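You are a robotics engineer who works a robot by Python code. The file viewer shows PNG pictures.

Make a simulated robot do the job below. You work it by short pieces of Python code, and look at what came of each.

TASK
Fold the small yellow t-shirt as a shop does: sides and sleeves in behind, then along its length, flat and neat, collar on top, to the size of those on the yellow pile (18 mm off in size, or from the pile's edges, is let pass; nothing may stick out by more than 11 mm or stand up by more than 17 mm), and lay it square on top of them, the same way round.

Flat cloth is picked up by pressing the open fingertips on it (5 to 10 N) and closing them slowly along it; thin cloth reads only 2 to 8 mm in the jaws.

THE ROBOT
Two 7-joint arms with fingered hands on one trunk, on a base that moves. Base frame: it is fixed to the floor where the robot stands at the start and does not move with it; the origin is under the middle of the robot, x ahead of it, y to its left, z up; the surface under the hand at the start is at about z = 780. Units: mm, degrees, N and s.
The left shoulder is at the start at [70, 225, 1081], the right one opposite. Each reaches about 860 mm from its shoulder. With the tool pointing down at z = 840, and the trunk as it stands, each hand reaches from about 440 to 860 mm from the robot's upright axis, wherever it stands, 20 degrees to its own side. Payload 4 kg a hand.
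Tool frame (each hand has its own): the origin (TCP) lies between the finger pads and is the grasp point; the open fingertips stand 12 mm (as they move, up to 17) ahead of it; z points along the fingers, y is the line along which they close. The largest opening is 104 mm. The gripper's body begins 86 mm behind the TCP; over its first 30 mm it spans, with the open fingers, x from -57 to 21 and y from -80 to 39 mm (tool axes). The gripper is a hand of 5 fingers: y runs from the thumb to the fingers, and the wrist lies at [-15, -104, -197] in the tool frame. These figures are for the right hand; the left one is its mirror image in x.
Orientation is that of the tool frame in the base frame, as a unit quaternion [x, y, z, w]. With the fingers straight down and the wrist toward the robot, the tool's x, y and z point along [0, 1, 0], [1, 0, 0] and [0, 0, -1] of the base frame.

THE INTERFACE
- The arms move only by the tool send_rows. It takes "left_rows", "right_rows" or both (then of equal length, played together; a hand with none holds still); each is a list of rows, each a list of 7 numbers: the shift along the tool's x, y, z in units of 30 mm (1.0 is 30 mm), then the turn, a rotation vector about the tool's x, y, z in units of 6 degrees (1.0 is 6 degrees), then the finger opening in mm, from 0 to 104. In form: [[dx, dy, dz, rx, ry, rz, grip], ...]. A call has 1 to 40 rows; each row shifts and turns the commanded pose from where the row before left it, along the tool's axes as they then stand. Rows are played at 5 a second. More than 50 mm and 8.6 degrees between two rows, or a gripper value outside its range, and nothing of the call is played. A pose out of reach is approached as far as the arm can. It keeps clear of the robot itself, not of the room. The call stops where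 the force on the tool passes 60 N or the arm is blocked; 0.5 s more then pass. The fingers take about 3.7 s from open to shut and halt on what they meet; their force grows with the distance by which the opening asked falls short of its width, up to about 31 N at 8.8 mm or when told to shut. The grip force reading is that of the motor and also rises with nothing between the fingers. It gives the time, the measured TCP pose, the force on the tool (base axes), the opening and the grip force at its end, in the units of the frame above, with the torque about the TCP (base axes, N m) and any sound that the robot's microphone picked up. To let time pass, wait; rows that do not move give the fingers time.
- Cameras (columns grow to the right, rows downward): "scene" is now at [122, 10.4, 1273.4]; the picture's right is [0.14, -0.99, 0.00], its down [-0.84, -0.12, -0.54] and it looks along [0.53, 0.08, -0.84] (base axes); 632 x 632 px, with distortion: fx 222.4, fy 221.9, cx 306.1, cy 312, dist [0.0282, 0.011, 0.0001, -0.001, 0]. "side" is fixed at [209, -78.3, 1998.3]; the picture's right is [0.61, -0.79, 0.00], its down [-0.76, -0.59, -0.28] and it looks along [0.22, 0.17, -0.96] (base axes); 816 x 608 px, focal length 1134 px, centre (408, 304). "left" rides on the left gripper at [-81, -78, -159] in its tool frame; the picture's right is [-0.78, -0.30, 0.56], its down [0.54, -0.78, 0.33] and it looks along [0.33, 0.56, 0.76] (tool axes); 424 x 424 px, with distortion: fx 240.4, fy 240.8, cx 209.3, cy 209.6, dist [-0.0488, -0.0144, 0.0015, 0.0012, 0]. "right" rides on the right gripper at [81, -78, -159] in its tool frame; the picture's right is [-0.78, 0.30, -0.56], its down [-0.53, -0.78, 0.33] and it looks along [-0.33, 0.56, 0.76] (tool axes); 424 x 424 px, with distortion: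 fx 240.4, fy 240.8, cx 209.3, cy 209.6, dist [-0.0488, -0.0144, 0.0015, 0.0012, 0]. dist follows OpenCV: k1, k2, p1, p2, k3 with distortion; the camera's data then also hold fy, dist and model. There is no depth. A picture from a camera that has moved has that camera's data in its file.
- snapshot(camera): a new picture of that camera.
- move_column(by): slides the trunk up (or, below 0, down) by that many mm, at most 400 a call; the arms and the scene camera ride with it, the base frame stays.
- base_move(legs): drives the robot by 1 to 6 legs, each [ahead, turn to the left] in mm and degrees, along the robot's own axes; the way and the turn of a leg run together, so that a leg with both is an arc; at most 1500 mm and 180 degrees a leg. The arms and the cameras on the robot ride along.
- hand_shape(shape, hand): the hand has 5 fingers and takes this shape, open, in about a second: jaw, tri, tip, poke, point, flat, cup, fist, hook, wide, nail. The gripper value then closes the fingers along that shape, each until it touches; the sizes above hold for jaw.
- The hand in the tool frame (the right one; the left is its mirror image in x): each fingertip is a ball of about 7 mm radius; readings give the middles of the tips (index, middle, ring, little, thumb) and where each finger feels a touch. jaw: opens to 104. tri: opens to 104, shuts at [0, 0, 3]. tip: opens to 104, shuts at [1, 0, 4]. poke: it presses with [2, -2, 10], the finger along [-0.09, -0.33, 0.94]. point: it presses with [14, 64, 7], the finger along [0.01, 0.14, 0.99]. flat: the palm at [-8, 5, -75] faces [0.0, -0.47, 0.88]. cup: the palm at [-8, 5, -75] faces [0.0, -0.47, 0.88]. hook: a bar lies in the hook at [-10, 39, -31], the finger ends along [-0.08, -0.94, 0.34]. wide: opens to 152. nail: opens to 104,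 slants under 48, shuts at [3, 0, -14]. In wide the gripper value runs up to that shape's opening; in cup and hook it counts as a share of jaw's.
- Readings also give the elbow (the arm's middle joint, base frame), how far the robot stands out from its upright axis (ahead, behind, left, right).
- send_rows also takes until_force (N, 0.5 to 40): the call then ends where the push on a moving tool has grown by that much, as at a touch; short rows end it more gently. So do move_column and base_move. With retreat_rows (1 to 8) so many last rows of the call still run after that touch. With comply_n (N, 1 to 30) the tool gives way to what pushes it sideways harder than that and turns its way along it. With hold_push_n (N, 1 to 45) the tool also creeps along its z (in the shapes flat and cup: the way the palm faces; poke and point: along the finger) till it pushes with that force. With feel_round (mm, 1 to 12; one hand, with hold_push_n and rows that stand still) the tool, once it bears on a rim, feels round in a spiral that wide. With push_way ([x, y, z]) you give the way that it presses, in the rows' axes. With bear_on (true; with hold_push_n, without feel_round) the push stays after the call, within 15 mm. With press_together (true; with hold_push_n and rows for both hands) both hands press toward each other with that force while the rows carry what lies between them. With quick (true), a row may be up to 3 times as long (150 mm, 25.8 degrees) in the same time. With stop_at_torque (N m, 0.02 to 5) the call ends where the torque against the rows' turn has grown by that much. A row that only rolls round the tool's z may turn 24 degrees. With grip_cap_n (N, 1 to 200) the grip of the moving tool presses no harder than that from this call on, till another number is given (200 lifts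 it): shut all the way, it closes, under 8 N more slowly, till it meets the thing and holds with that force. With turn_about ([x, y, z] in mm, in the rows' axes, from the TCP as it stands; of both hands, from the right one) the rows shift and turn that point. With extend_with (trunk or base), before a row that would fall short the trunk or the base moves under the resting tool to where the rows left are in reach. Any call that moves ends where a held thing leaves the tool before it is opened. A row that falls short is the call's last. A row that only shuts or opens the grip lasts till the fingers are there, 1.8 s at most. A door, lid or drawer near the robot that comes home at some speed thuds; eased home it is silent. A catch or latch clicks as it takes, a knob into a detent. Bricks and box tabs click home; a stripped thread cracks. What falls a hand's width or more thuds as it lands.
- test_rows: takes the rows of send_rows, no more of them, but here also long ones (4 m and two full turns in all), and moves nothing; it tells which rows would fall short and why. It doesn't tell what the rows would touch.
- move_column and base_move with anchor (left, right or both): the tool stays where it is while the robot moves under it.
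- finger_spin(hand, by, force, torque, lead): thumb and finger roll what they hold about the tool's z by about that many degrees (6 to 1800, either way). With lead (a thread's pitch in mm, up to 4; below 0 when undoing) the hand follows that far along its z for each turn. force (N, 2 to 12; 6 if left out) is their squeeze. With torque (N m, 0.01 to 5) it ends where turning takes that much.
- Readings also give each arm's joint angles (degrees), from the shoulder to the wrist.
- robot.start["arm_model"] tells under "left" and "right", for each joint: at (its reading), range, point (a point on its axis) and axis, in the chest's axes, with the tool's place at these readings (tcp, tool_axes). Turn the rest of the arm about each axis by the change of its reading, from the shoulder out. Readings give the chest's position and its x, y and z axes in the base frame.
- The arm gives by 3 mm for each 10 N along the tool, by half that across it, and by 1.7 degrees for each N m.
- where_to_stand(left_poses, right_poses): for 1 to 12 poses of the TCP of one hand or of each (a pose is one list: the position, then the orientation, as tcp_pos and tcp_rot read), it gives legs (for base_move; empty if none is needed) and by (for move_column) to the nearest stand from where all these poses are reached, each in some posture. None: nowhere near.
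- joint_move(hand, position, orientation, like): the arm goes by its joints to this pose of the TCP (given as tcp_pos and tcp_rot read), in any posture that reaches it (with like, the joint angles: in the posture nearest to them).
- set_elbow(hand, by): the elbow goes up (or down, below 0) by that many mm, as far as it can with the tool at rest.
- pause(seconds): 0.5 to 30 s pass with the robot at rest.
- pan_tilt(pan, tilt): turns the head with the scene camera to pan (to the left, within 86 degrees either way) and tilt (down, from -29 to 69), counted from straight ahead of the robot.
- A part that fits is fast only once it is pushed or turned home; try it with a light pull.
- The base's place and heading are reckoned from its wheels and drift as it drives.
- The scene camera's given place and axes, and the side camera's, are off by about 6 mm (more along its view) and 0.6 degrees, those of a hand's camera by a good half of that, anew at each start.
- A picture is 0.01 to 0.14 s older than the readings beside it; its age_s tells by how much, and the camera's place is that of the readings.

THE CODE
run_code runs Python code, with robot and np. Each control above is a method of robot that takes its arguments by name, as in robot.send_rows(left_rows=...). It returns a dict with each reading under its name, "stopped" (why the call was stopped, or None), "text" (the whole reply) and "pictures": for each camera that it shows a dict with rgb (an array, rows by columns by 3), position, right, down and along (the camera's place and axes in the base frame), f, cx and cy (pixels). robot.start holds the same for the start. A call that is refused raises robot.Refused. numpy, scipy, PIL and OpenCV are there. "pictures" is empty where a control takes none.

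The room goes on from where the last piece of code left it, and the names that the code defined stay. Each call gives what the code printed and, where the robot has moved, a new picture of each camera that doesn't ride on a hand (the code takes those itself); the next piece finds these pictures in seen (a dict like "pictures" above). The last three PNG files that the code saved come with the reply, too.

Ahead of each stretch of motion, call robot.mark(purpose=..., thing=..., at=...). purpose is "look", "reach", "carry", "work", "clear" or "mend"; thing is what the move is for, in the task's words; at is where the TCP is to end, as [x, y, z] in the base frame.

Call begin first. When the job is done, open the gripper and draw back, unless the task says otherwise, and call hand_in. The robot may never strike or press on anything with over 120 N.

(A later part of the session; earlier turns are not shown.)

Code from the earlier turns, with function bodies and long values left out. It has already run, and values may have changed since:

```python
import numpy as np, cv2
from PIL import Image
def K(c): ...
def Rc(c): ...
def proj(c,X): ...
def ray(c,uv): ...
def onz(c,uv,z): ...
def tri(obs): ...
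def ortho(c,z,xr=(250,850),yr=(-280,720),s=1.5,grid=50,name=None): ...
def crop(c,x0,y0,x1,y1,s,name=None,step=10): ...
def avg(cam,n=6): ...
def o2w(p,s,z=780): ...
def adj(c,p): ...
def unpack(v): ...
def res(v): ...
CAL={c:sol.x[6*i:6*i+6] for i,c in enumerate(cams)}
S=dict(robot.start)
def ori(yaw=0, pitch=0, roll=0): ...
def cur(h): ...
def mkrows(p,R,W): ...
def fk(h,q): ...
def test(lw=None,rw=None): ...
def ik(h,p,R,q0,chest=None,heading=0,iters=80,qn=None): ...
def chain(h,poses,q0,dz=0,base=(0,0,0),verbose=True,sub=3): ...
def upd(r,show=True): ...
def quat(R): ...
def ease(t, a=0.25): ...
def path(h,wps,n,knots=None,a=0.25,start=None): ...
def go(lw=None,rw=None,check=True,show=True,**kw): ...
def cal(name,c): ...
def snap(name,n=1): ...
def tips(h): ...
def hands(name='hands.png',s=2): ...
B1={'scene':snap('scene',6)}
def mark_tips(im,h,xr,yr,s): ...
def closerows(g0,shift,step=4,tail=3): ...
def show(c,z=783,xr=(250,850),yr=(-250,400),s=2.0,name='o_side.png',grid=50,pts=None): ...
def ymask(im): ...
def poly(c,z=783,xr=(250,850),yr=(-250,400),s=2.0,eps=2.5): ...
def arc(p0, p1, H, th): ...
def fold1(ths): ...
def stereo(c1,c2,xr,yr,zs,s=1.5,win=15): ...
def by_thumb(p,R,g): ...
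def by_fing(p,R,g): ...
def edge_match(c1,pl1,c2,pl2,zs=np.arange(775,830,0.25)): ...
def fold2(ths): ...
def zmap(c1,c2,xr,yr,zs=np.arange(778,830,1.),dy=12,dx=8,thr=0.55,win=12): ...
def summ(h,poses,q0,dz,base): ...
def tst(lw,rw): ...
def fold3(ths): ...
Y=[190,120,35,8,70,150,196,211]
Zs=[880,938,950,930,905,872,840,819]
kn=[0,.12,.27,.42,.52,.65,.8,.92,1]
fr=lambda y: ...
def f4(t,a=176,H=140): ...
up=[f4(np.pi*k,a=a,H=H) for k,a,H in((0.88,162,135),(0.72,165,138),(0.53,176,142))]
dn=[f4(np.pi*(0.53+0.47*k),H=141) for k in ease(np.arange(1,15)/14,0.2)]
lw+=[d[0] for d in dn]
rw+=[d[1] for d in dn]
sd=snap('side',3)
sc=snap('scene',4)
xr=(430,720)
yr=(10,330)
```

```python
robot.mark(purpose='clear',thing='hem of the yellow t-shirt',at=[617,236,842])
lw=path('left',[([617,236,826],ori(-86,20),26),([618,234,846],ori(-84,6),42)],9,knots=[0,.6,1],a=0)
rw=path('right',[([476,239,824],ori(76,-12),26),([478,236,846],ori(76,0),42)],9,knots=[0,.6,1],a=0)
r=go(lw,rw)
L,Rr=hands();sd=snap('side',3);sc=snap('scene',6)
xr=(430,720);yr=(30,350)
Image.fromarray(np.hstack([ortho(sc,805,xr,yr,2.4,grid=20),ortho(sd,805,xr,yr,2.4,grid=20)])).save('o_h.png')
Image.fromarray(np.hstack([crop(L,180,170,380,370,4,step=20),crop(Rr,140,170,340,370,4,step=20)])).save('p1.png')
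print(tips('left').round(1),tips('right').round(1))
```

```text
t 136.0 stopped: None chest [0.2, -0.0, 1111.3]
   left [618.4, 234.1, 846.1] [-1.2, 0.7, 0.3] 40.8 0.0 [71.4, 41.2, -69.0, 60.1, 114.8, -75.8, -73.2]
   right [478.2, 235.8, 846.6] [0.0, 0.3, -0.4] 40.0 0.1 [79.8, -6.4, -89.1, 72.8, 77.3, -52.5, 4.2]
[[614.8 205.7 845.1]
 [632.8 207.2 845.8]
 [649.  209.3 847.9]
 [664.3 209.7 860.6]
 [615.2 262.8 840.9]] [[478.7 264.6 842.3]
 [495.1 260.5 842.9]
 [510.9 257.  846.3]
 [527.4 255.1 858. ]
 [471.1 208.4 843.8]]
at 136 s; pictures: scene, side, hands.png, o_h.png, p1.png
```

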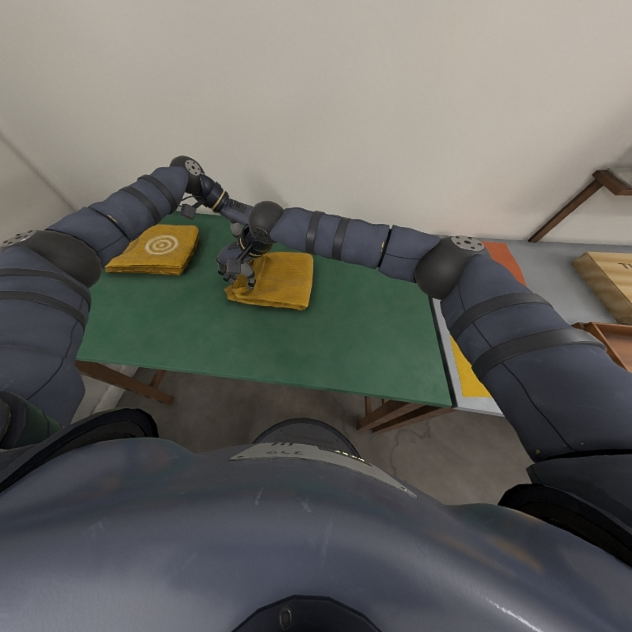

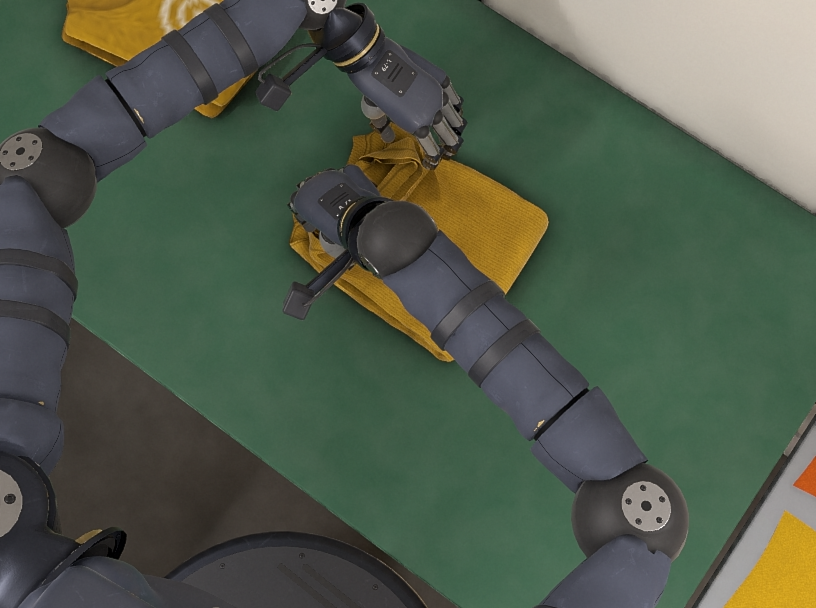

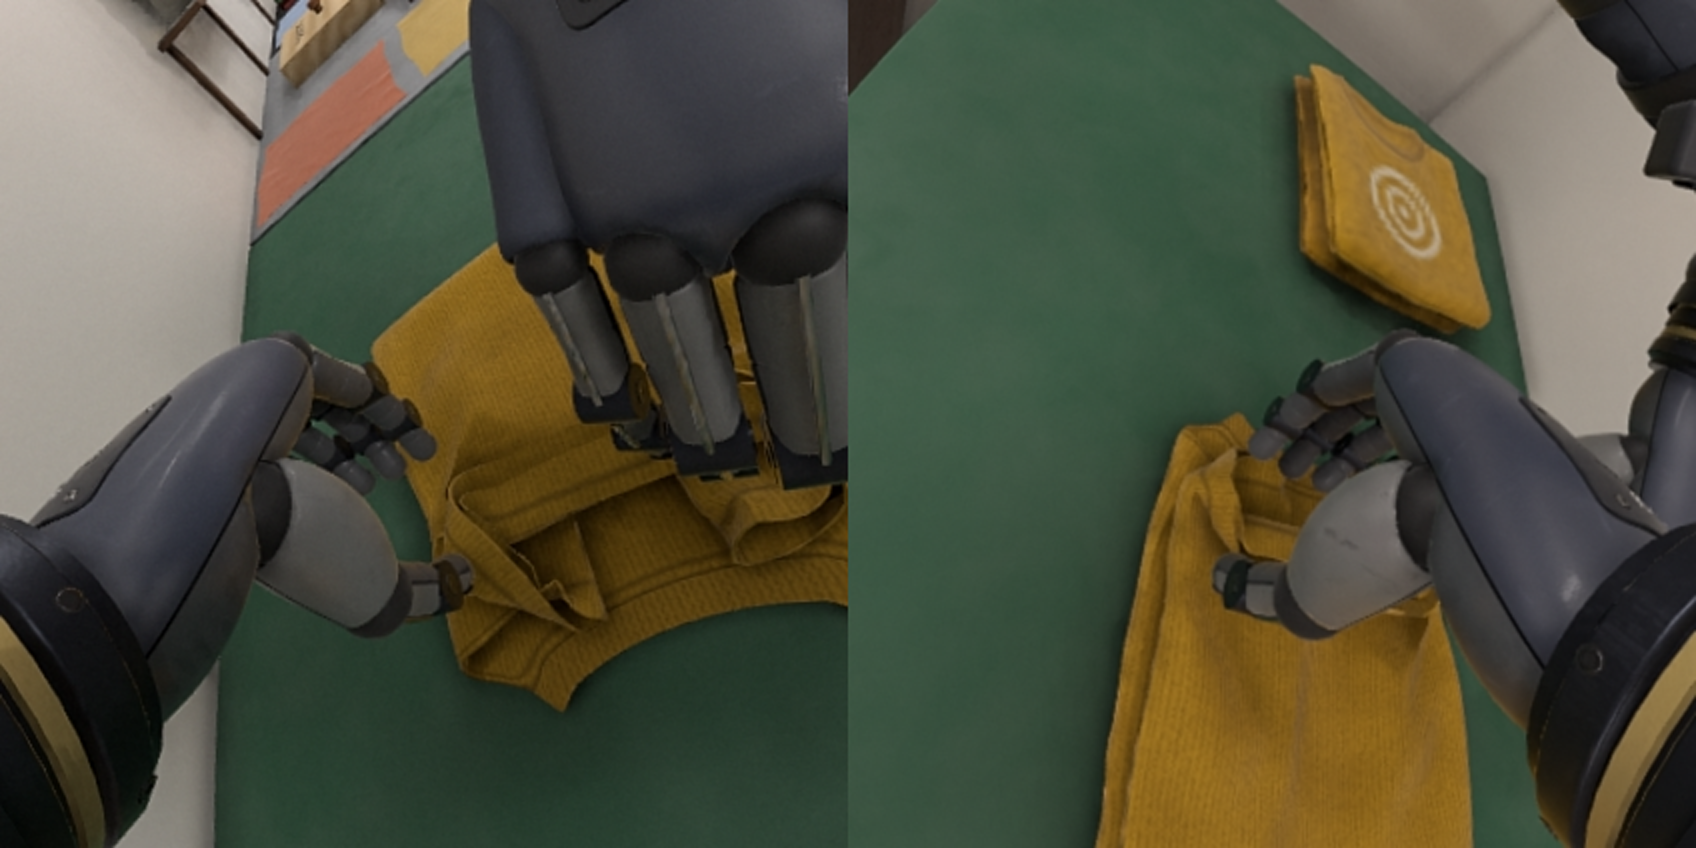

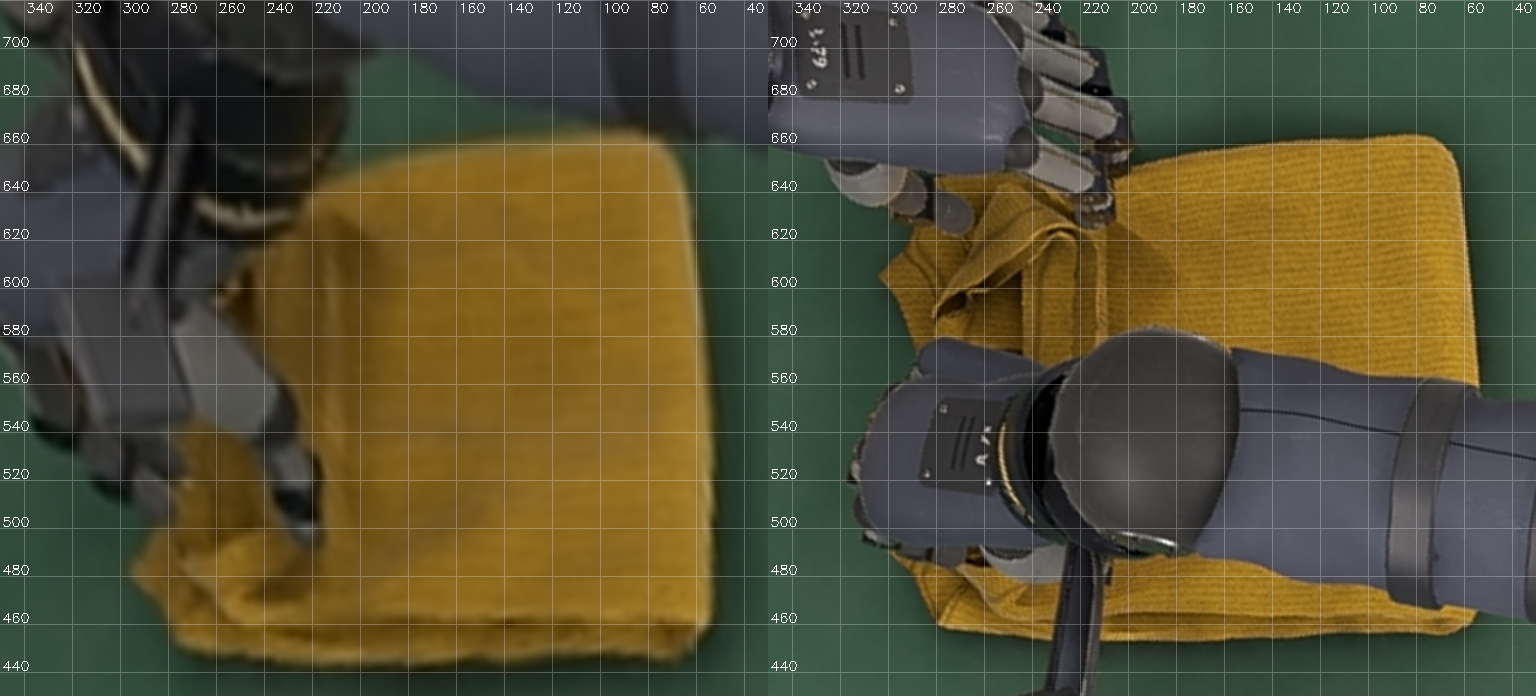

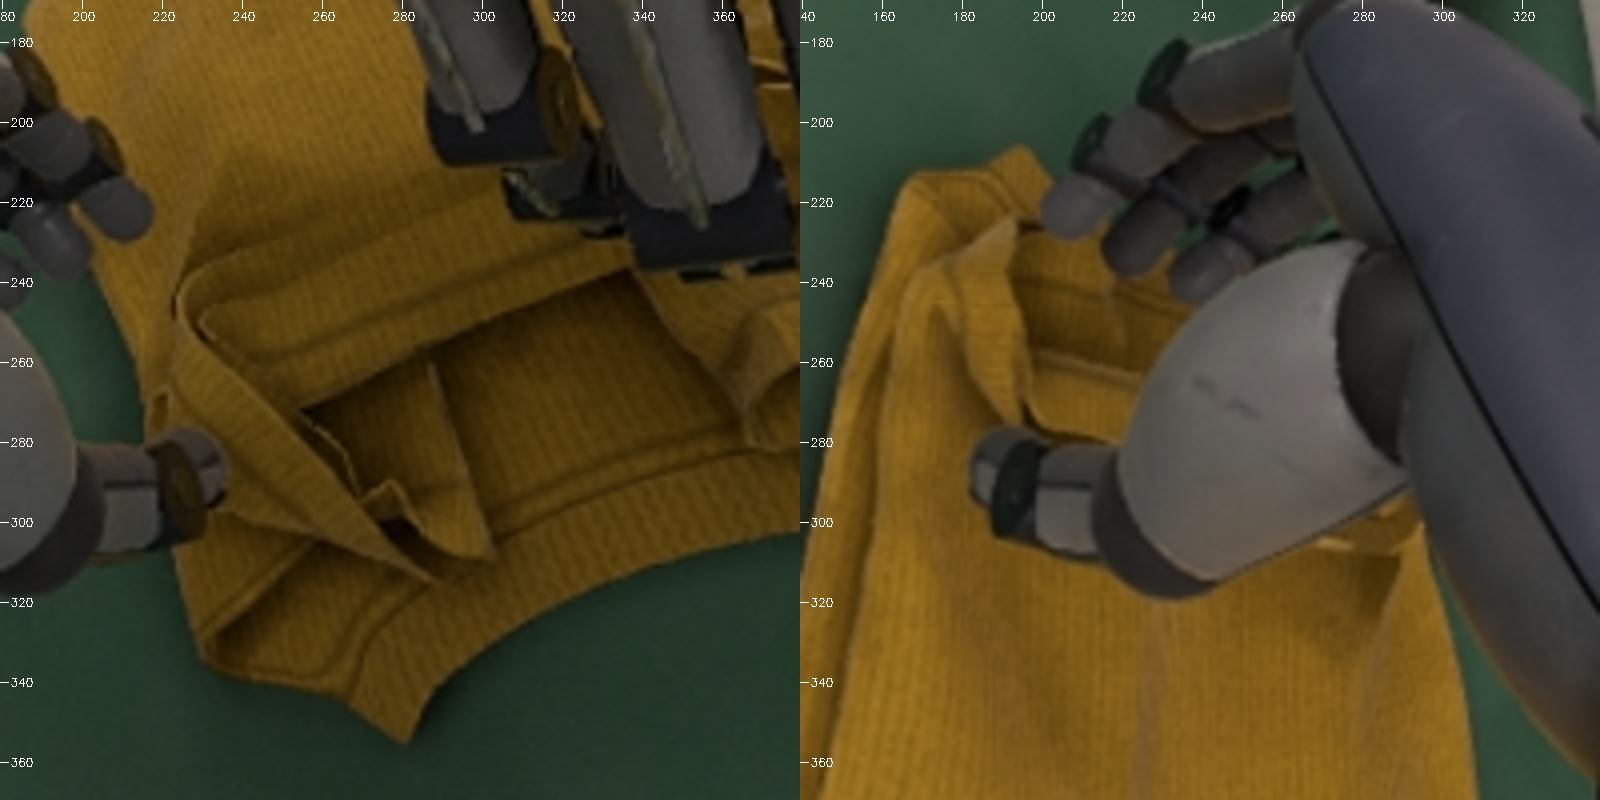

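```python
sd=snap('side',6)
Image.fromarray(np.hstack([crop(sd,340,110,470,240,6,step=20),crop(sc,215,235,280,300,12,step=10)])).save('p1.png')
zmap(L,sd,(560,670),(130,310),zs=np.arange(778,840,1.),dy=10,dx=8,thr=0.5,win=10)
print(tri([(L,(280.5,355)),(sd,(352,135))]))
```

```text
y  305  295  285  275  265  255  245  235  225  215  205  195  185  175  165  155  145  135
665    .    .    .   -2    .    .    .    .    .    .    .    8   13    0   -2   12    .    .
657    .    .    .    1    3    .    .    .    .    .    7    .    .    5    .    .    .    .
649    .   24    .    .   51    .    .    .    .    .   24    .    .   54    .    .    .    .
641    .   -2    .    .    .   -2    .   30    .    .    .   40    .   57    .    .    .    .
633    .    .   25    .   52    0    .    .    .    .    .   59    .    .    .    .    .    .
625   11   10    .    .    .   53    .    .    .    .   21   28    .    .    .    .    .    .
617   16    7    8    .    .   35   43   47    .    .   35   28    .    .    .    .    .    .
609    8    .   10   24    .   37   43   22   12   50   36    .    3    .    .    .    .    .
601    9    .    .   24   34   35   26   33   11   50   34    .    .    .    .   45   43    .
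593   10   10   21   26    .    .   26   33   12   49   32    .    .   58    .    .    .    .
585   11    9    .   26   20    .   27   34   11    4   44    .    .    .    .   31   59   25
577    .    .    .    .    4   56   28   34   36    .    .    .    .    .    .    .    .    .
569    .    .    .    .   29   38    8   34    .    .    .    .    .    .    .    .    .    .
561    .    .    .    .   53   24    9    7   21   59   34    .   34   17   21    .    .    .
(array([608.45945904, 308.69916541, 793.79517252]), [array([-1.4,  0.5]), array([-0.5,  0.9])])
at 136 s; pictures: p1.png
```

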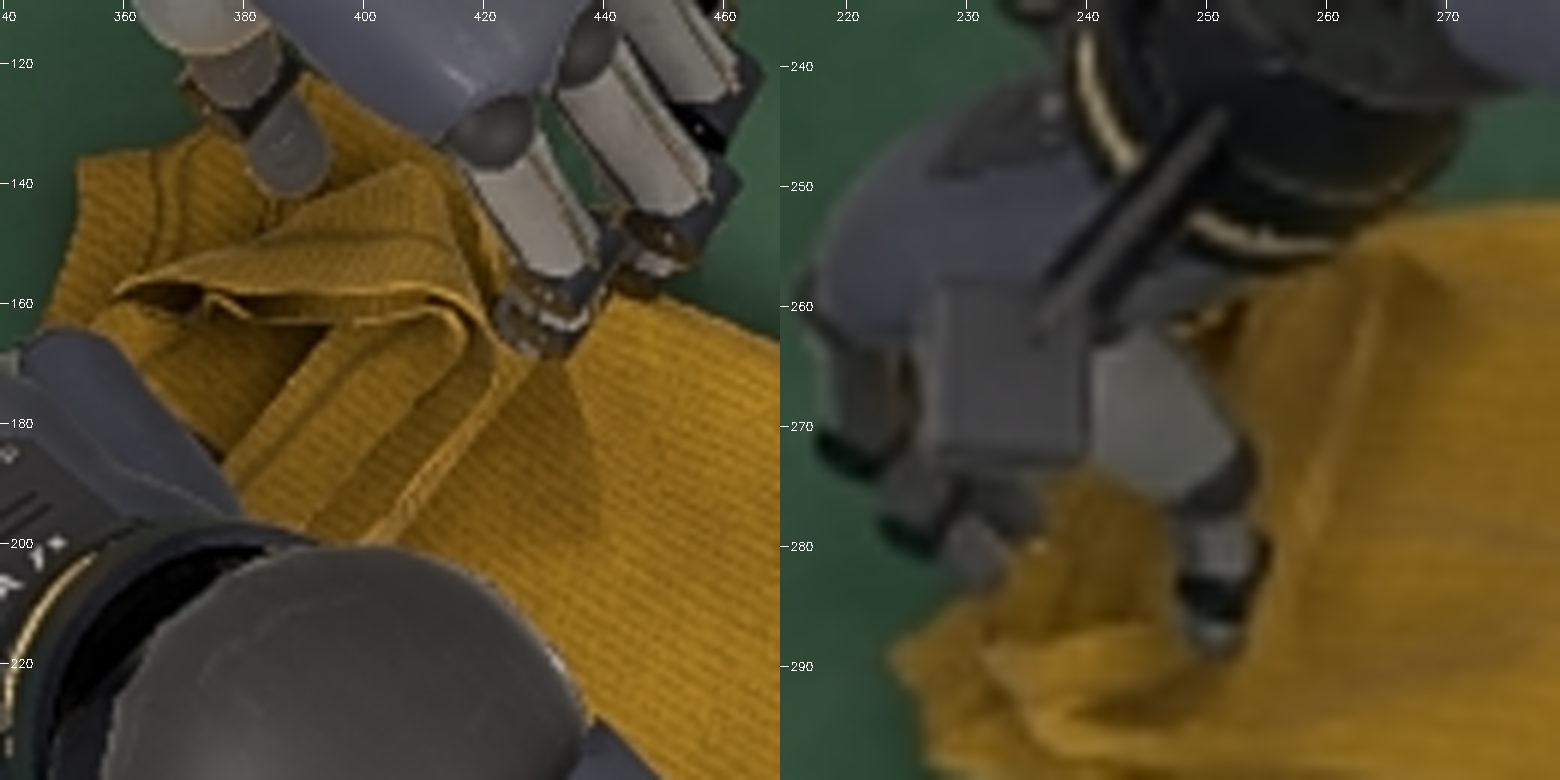

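```python
robot.mark(purpose='reach',thing='folded yellow t-shirt',at=[500,95,800])
Rs=ori(-84,-16)
rw=path('right',[([488,150,852],ori(66,0),42),([500,96,830],ori(60,1),42),([500,95,802],ori(60,1),42)],12,a=0.2)
lw=path('left',[by_fing([600,200,846],ori(-84,-4),44),by_fing([570,195,838],ori(-84,-12),44),by_fing([556,192,826],Rs,44)],12,knots=[0,.45,.8,1],a=0.2)
lw2=path('left',[by_fing([556,194,809],Rs,44),by_fing([556,222,807],Rs,44),by_fing([555,255,805],Rs,44),by_fing([554,290,801],Rs,44),by_fing([554,305,830],Rs,44)],20,knots=[0,.15,.36,.6,.84,1],a=0.1,start=lw[-1][:2])
tst(lw+lw2,rw+[rw[-1]]*20)
r=go(lw,rw)
r=upd(robot.send_rows(right_rows=[[0,0,0,0,0,0,42]]*4,hold_push_n=5,bear_on=True))
robot.mark(purpose='work',thing='hem of the yellow t-shirt',at=[554,333,840])
r=go([(p,R,44) for p,R,g in lw2],None)
L,Rr=hands();sd=snap('side',3);sc=snap('scene',6)
xr=(430,720);yr=(30,350)
Image.fromarray(np.hstack([ortho(sc,800,xr,yr,2.4,grid=20),ortho(sd,800,xr,yr,2.4,grid=20)])).save('o_h.png')
```

```text
every row is in reach
t 138.7 stopped: None chest [0.0, 0.1, 1111.5]
   left [552.5, 219.0, 838.1] [2.7, 0.1, 2.2] 43.2 0.1 [76.3, 45.6, -78.9, 85.7, 95.5, -75.5, -46.7]
   right [500.2, 94.7, 802.2] [-0.1, -0.9, 1.7] 40.2 0.0 [75.5, 17.5, -92.3, 95.4, 60.3, -49.3, 25.3]
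t 139.7 stopped: None chest [-0.2, -0.0, 1111.5]
   left [552.4, 219.1, 838.2] [2.6, 0.2, 2.1] 43.2 0.0 [76.2, 45.7, -78.9, 85.7, 95.5, -75.4, -46.8]
   right [500.2, 94.8, 800.6] [0.3, -0.4, 4.2] 43.2 0.0 [75.3, 17.4, -92.3, 95.2, 60.1, -49.2, 25.3]
t 144.3 stopped: None chest [-0.2, -0.0, 1111.4]
   left [551.4, 332.3, 842.0] [2.4, -0.7, -1.8] 43.5 0.1 [76.4, 55.3, -78.1, 79.8, 100.5, -78.9, -62.1]
   right [500.3, 95.0, 800.6] [0.2, -0.4, 4.6] 42.1 0.0 [75.3, 17.4, -92.3, 95.2, 60.2, -49.2, 25.2]
at 144 s; pictures: scene, side, hands.png, o_h.png
```

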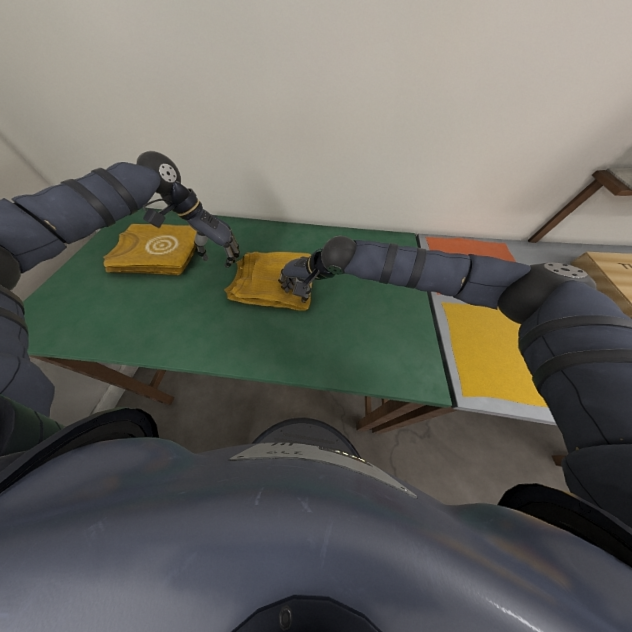

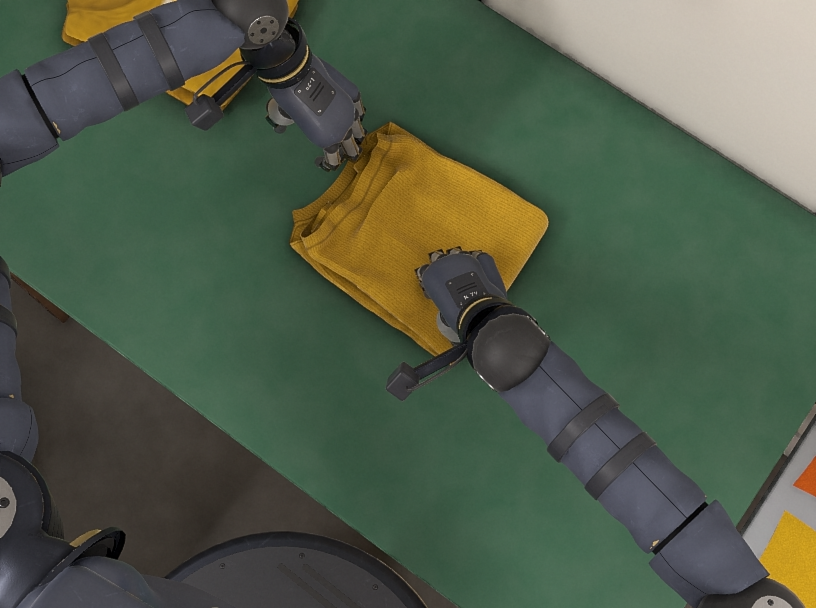

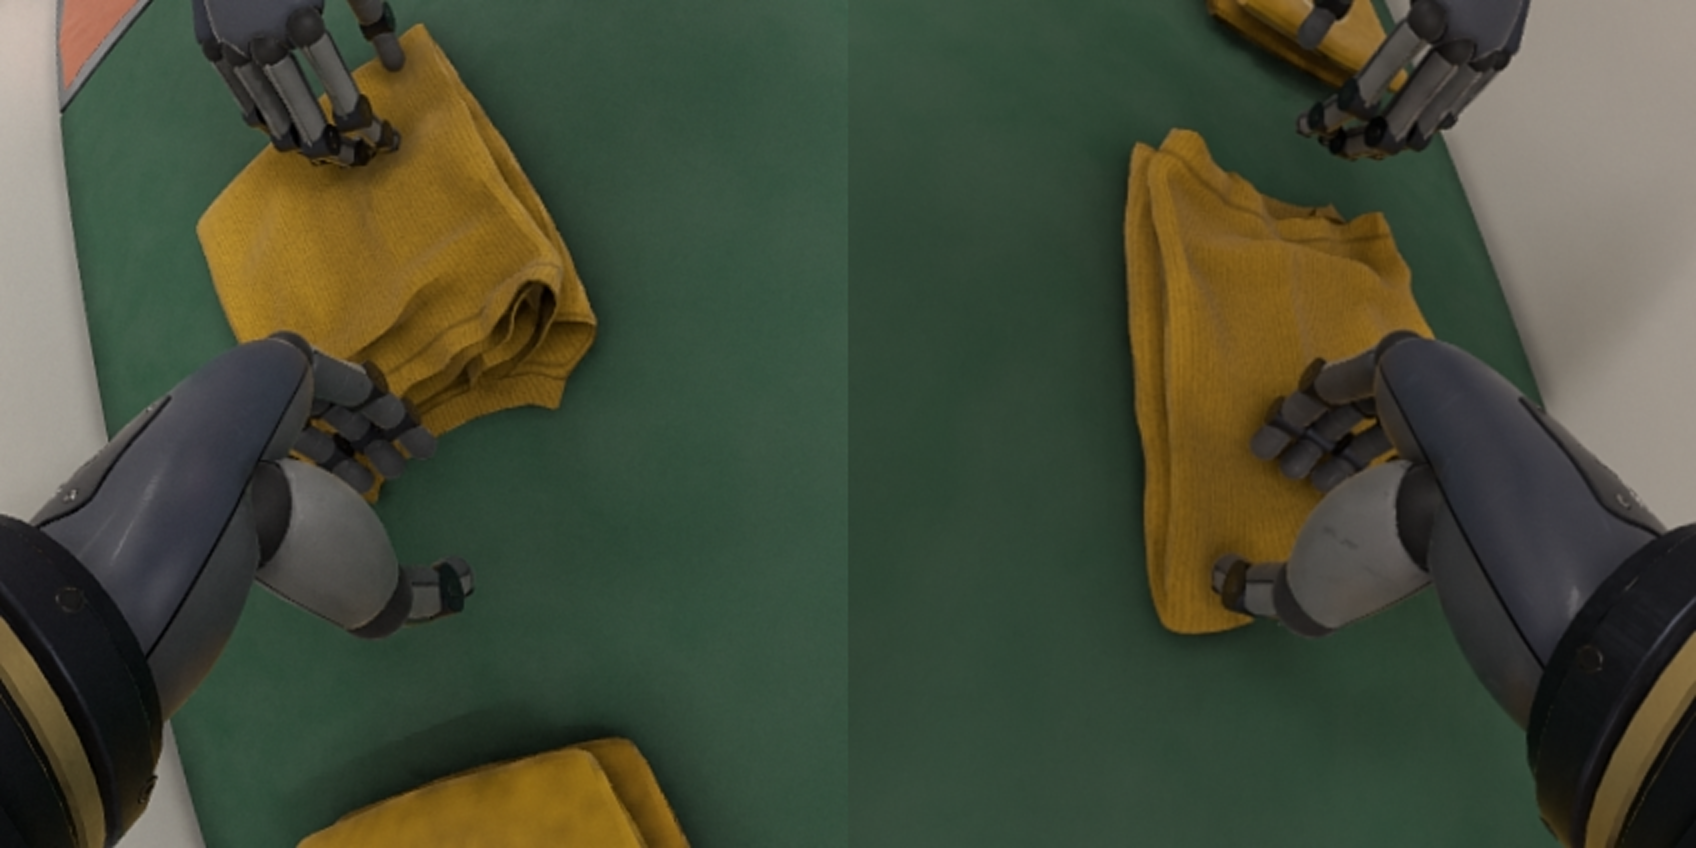

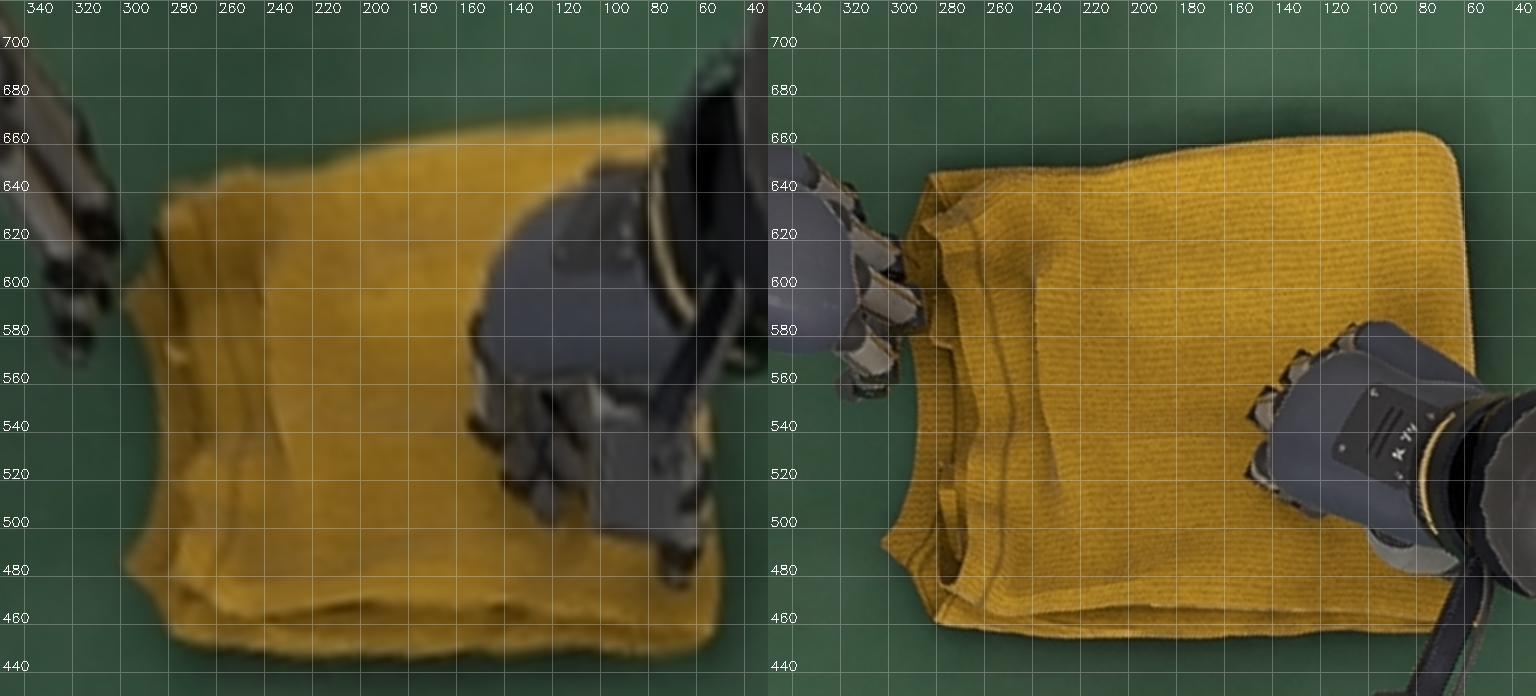

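```python
import inspect
for k,v in S.items():
    if k not in('text','pictures'): print(k,v)
sd=snap('side',4); sc=snap('scene',4)
Image.fromarray(np.hstack([cv2.resize(sd['rgb'],(1224,912)),cv2.resize(sc['rgb'],(912,912))])).save('a.png')
show(sd,805,(380,780),(0,720),s=2.0,name='b.png')
L,Rr=hands()
```

```text
stopped None
clock 144.3
left_tcp_pos [551.4, 332.3, 842.0]
left_tcp_rot [0.989, 0.053, -0.006, -0.141]
left_contact_force [2.4, -0.7, -1.8]
left_ft_torque [-0.15, 0.3, -0.18]
left_opening 43.5
left_finger_force 0.1
left_shape jaw
left_fingertips [[-6.2, 28.9, 3.1], [11.2, 28.6, 4.6], [28.0, 28.9, 1.6], [42.9, 30.3, -11.5], [0.2, -30.4, 3.1]]
left_joint angles [76.4, 55.3, -78.1, 79.8, 100.5, -78.9, -62.1]
left_elbow [269.0, 485.0, 1067.0]
right_tcp_pos [500.3, 95.0, 800.6]
right_tcp_rot [0.261, 0.965, 0.008, 0.002]
right_contact_force [0.2, -0.4, 4.6]
right_ft_torque [0.04, -0.02, 0.08]
right_opening 42.1
right_finger_force 0.0
right_shape jaw
right_fingertips [[6.5, 28.1, 4.1], [-11.4, 28.2, 3.8], [-26.5, 28.5, 0.0], [-43.0, 30.6, -11.7], [0.2, -28.3, 3.0]]
right_joint angles [75.3, 17.4, -92.3, 95.2, 60.2, -49.2, 25.2]
right_elbow [380.0, -304.0, 1030.0]
trunk travel left (down, up) [-606.0, 334.0]
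robot x, y, heading [-0.2, -0.4, -0.2]
stands out [620.0, 270.0, 550.0, 360.0]
chest position [-0.2, -0.0, 1111.4]
chest axes [[1.0, 0.0001, 0.0002], [-0.0001, 1.0, 0.0], [-0.0002, 0.0, 1.0]]
head pan, tilt [8.2, 57.6]
arm_model {'left': {'at': [93.94, 59.61, -61.78, 119.45, 75.55, -96.89, 54.91], 'range': [[-66.0, 170.0], [-23.0, 147.0], [-147.0, 147.0], [2.0, 144.0], [-164.0, 164.0], [-115.0, 115.0], [-172.0, 172.0]], 'point': [[69.8, 155.0, 0.1], [69.8, 225.0, 0.1], [119.8, 310.4, 3.5], [250.9, 500.7, 22.1], [304.9, 430.8, 71.4], [385.8, 259.5, 164.0], [418.8, 259.5, 120.0]], 'axis': [[0.0, -1.0, 0.0], [-0.0689, 0.0, 0.9976], [-0.5047, -0.8626, -0.0349], [0.4677, -0.2392, -0.8509], [-0.3837, 0.8123, -0.4392], [-0.6544, -0.5748, -0.4914], [-0.6009, 0.0007, 0.7994]], 'slides': [False, False, False, False, False, False, False], 'tcp': [490.0, 244.4, -33.4], 'tool_axes': [[0.0005, 1.0, -0.0005], [1.0, -0.0005, -0.0012], [-0.0012, -0.0005, -1.0]]}, 'right': {'at': [89.69, 47.97, -62.59, 107.73, -113.47, 95.27, -127.28], 'range': [[-66.0, 170.0], [-23.0, 147.0], [-147.0, 147.0], [2.0, 144.0], [-164.0, 164.0], [-115.0, 115.0], [-172.0, 172.0]], 'point': [[69.8, -155.0, 0.1], [69.8, -225.0, 0.1], [136.1, -298.6, -0.3], [304.0, -458.3, 8.1], [363.1, -390.2, 54.0], [453.0, -223.2, 146.0], [486.1, -223.2, 102.1]], 'axis': [[0.0, -1.0, 0.0], [-0.0052, 0.0, -1.0], [0.6695, -0.7428, -0.0035], [-0.3373, -0.3082, 0.8895], [0.4266, 0.7923, 0.4362], [-0.6355, 0.6057, -0.4788], [0.6017, -0.0001, -0.7987]], 'slides': [False, False, False, False, False, False, False], 'tcp': [557.4, -208.2, -51.3], 'tool_axes': [[0.0001, 1.0, 0.0], [1.0, -0.0001, -0.0001], [-0.0001, 0.0, -1.0]]}}
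left joints allow a turn about the tool's z of [120.0, -210.0]
right joints allow a turn about the tool's z of [140.0, -110.0]
left_mean force [2.69, 0.13, 2.12]
right_mean force [0.01, -0.63, 2.97]
stopped in row 11 (left hand) the held thing left the tool; the commanded pose is now the measured one
stopped in row 1 (left hand) the held thing left the tool; the commanded pose is now the measured one
right_still pressing with 5
at 144 s; pictures: b.png, hands.png
```

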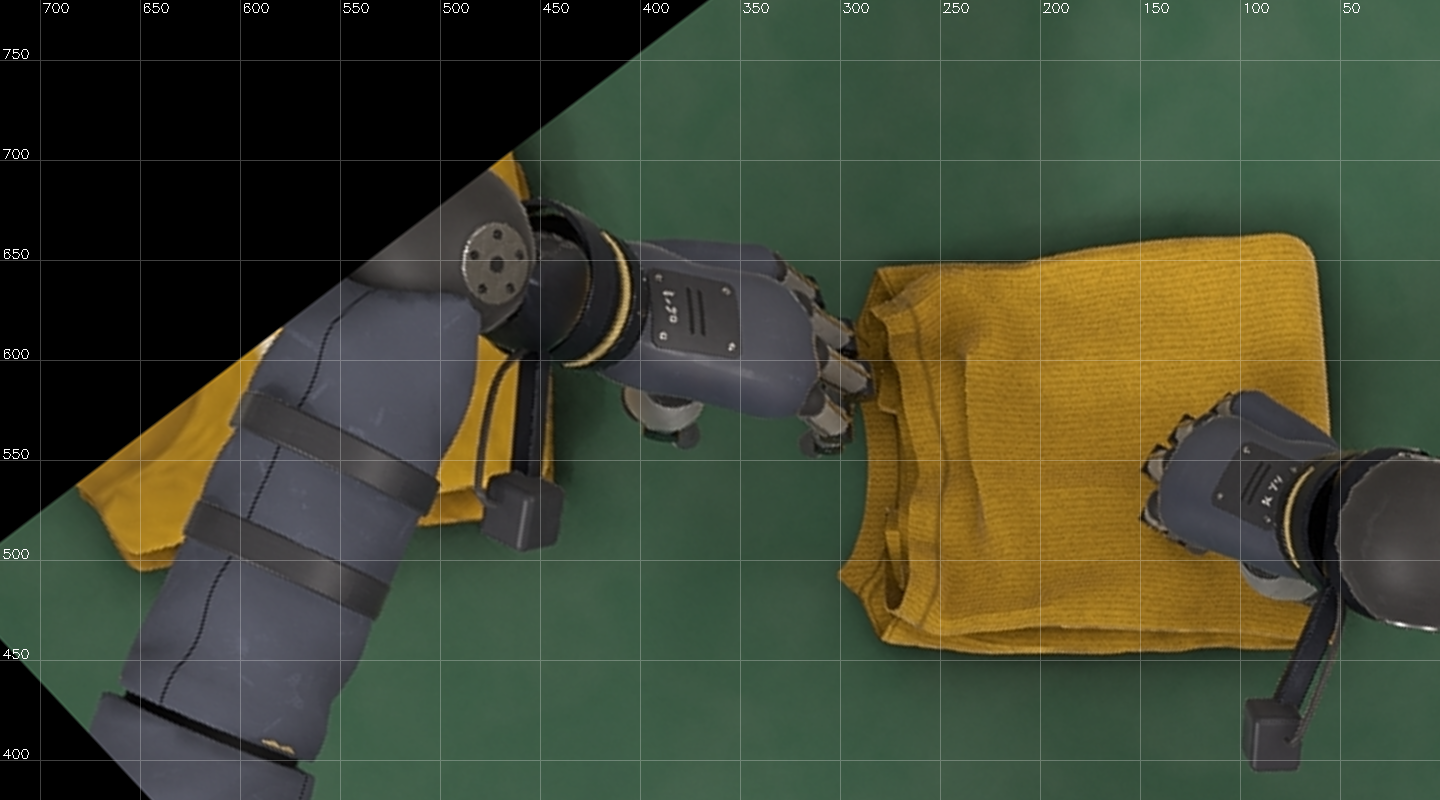

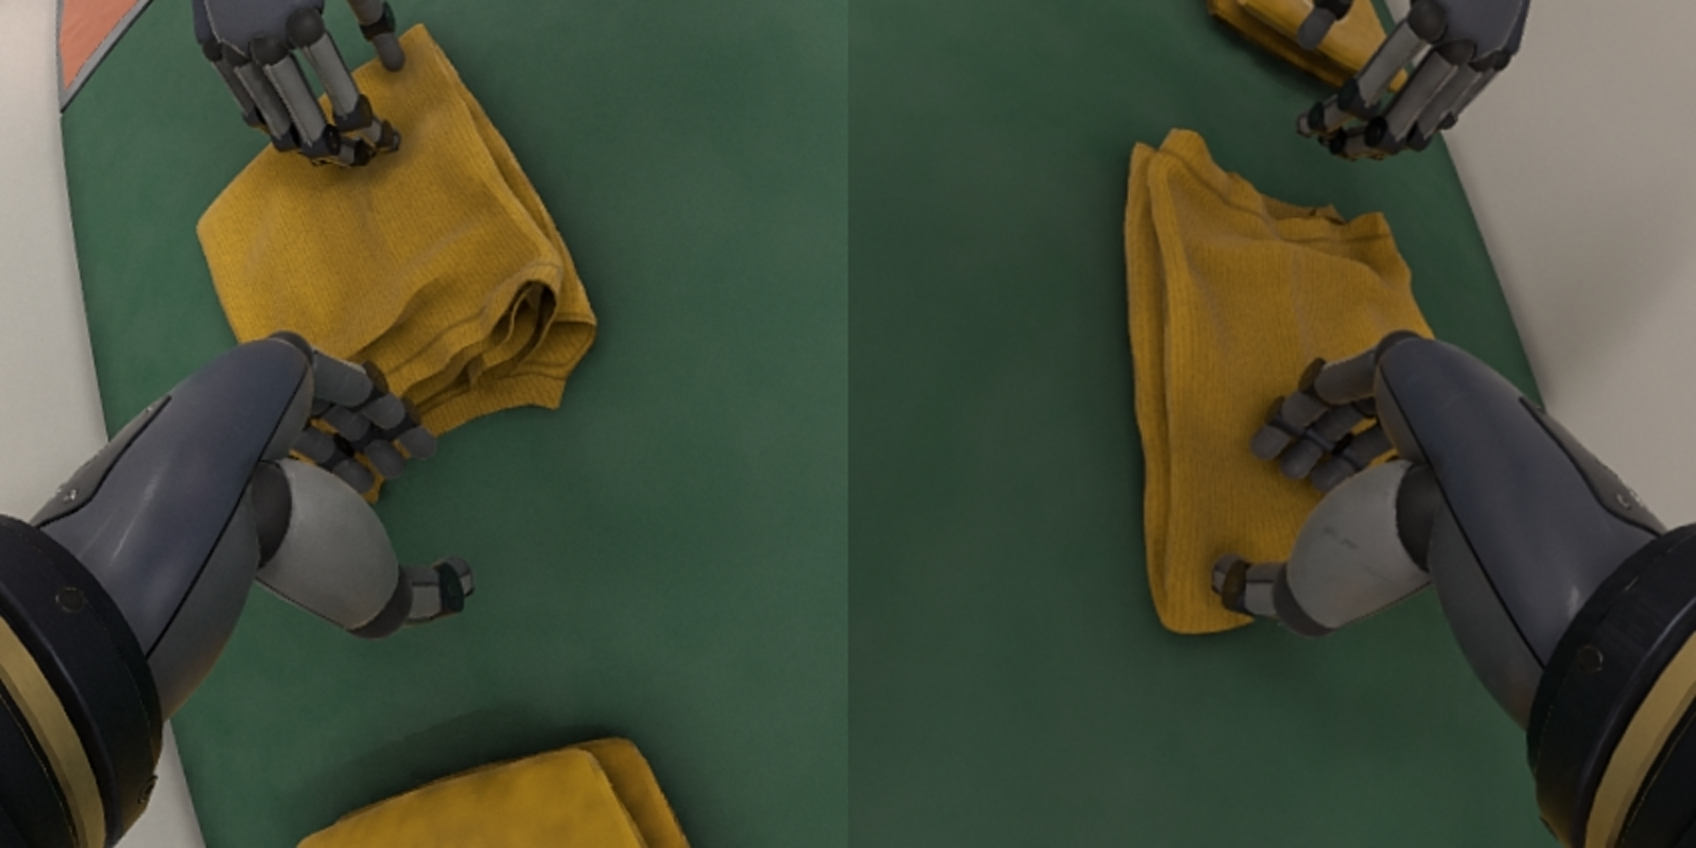

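```python
Image.fromarray(cv2.resize(sc['rgb'],None,fx=1.8,fy=1.8,interpolation=cv2.INTER_CUBIC)).save('a.png')
Image.fromarray(cv2.resize(sd['rgb'],None,fx=1.6,fy=1.6,interpolation=cv2.INTER_CUBIC)).save('b.png')
import os
print(os.getcwd(), os.listdir('.'))
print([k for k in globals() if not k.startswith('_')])
print(B1.keys() if isinstance(B1,dict) else type(B1))
print(CAL)
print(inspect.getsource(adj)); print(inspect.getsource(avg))
```

```text
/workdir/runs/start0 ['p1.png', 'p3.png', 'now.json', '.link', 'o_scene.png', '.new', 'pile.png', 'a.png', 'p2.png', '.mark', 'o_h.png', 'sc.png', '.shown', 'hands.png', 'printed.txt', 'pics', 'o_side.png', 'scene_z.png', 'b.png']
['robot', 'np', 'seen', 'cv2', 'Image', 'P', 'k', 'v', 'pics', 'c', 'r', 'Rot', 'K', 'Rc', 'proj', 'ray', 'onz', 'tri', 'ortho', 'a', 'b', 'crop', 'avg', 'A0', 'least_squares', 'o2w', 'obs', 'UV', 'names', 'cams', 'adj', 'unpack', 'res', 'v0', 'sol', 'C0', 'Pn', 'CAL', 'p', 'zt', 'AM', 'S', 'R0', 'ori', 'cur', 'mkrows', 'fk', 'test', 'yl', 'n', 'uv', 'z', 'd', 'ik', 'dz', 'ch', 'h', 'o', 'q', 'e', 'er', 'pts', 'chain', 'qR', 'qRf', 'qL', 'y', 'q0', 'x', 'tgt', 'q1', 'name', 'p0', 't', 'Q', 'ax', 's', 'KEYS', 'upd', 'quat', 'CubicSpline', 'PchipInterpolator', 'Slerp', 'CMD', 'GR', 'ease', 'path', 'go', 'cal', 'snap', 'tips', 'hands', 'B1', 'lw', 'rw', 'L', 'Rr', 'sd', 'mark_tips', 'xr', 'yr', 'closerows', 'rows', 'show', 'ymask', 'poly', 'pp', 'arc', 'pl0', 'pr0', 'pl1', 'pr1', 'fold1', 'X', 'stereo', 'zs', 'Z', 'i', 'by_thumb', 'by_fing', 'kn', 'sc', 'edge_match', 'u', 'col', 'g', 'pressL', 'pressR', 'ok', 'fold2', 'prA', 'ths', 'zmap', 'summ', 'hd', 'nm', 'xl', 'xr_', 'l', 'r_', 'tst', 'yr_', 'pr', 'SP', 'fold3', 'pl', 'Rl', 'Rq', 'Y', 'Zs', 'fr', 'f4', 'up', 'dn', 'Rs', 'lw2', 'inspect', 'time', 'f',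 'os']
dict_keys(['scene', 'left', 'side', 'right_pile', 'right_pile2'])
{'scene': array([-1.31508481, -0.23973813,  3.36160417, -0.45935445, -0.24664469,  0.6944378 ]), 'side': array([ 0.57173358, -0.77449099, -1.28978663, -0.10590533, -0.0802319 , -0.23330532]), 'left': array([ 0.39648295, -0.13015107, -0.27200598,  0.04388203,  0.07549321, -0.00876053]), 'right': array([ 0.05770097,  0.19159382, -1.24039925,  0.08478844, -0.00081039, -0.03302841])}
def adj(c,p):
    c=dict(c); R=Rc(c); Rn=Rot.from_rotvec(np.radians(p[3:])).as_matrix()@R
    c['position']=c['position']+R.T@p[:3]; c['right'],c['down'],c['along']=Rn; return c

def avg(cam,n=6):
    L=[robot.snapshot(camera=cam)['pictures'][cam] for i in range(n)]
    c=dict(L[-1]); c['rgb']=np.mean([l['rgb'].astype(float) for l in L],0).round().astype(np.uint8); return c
at 144 s; pictures: a.png, b.png
```

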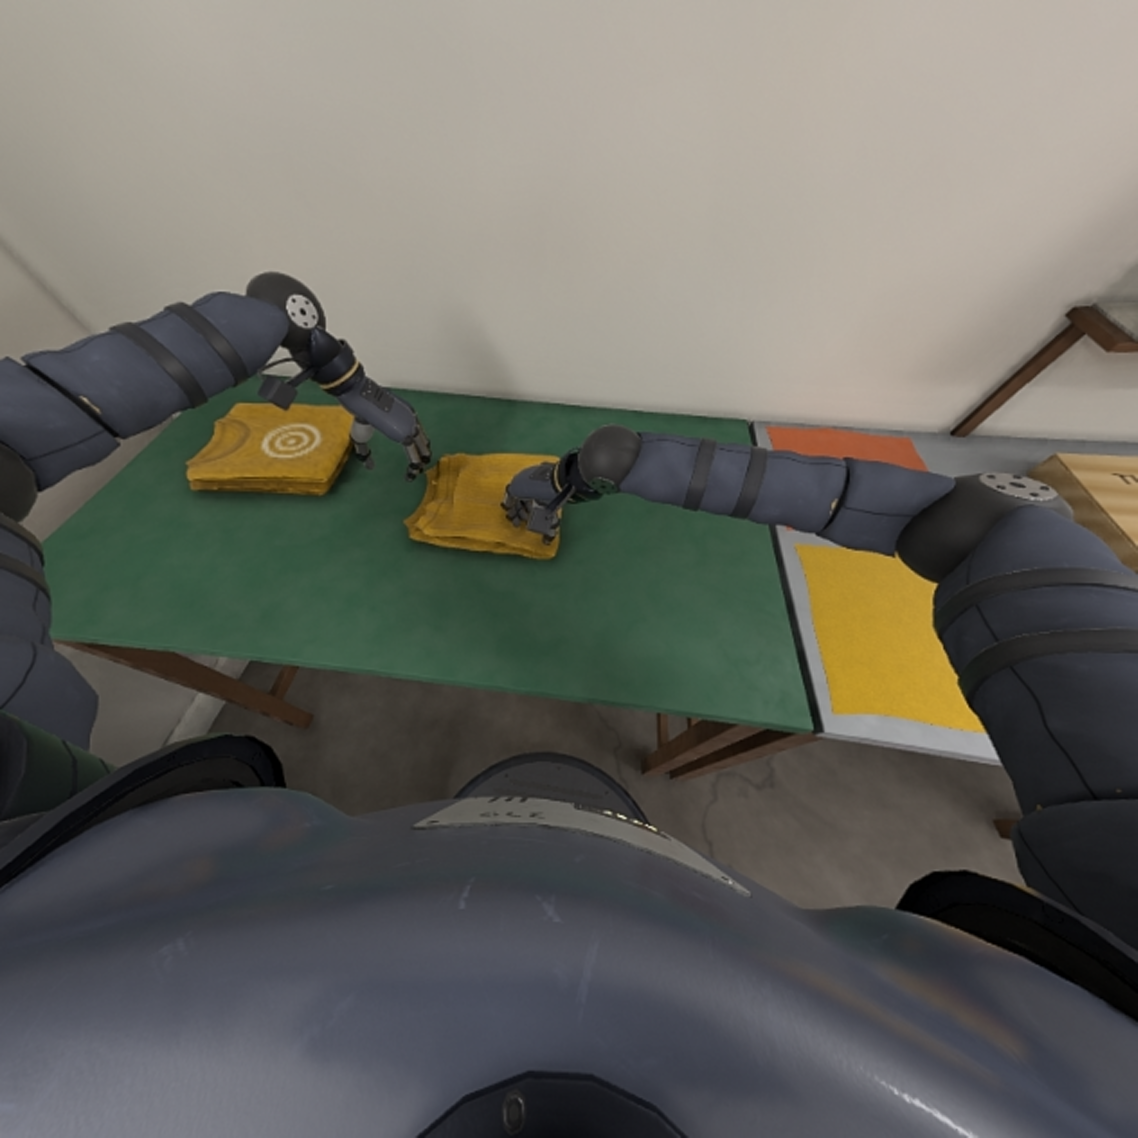

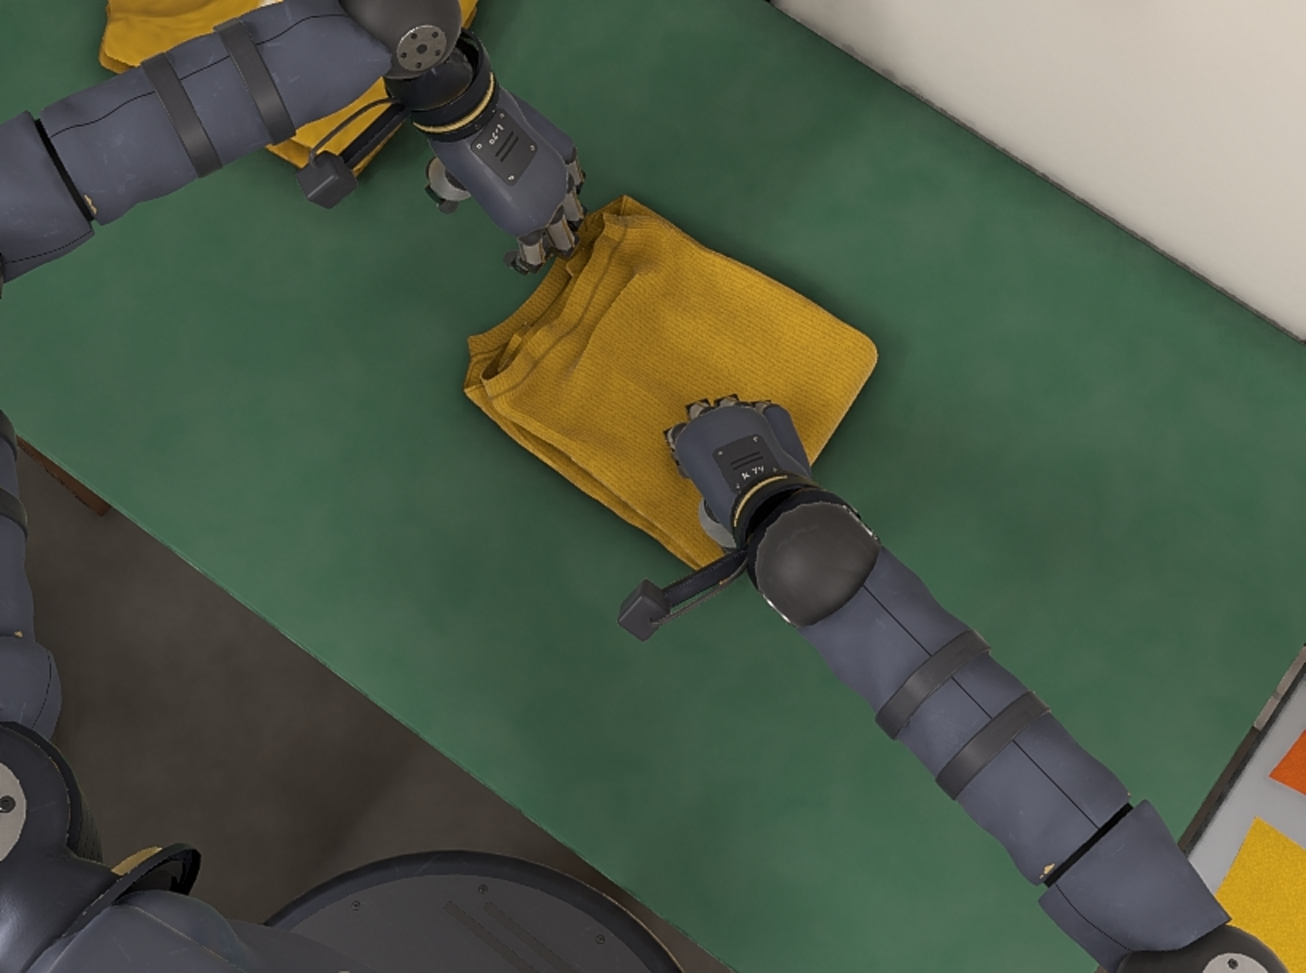

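```python
print(S['left_joint angles'],S['right_joint angles'])
crop(sd,270,100,440,280,6,'a.png')
crop(L,170,100,320,260,6,'b.png')
```

```text
[76.4, 55.3, -78.1, 79.8, 100.5, -78.9, -62.1] [75.3, 17.4, -92.3, 95.2, 60.2, -49.2, 25.2]
at 144 s; pictures: a.png, b.png
```

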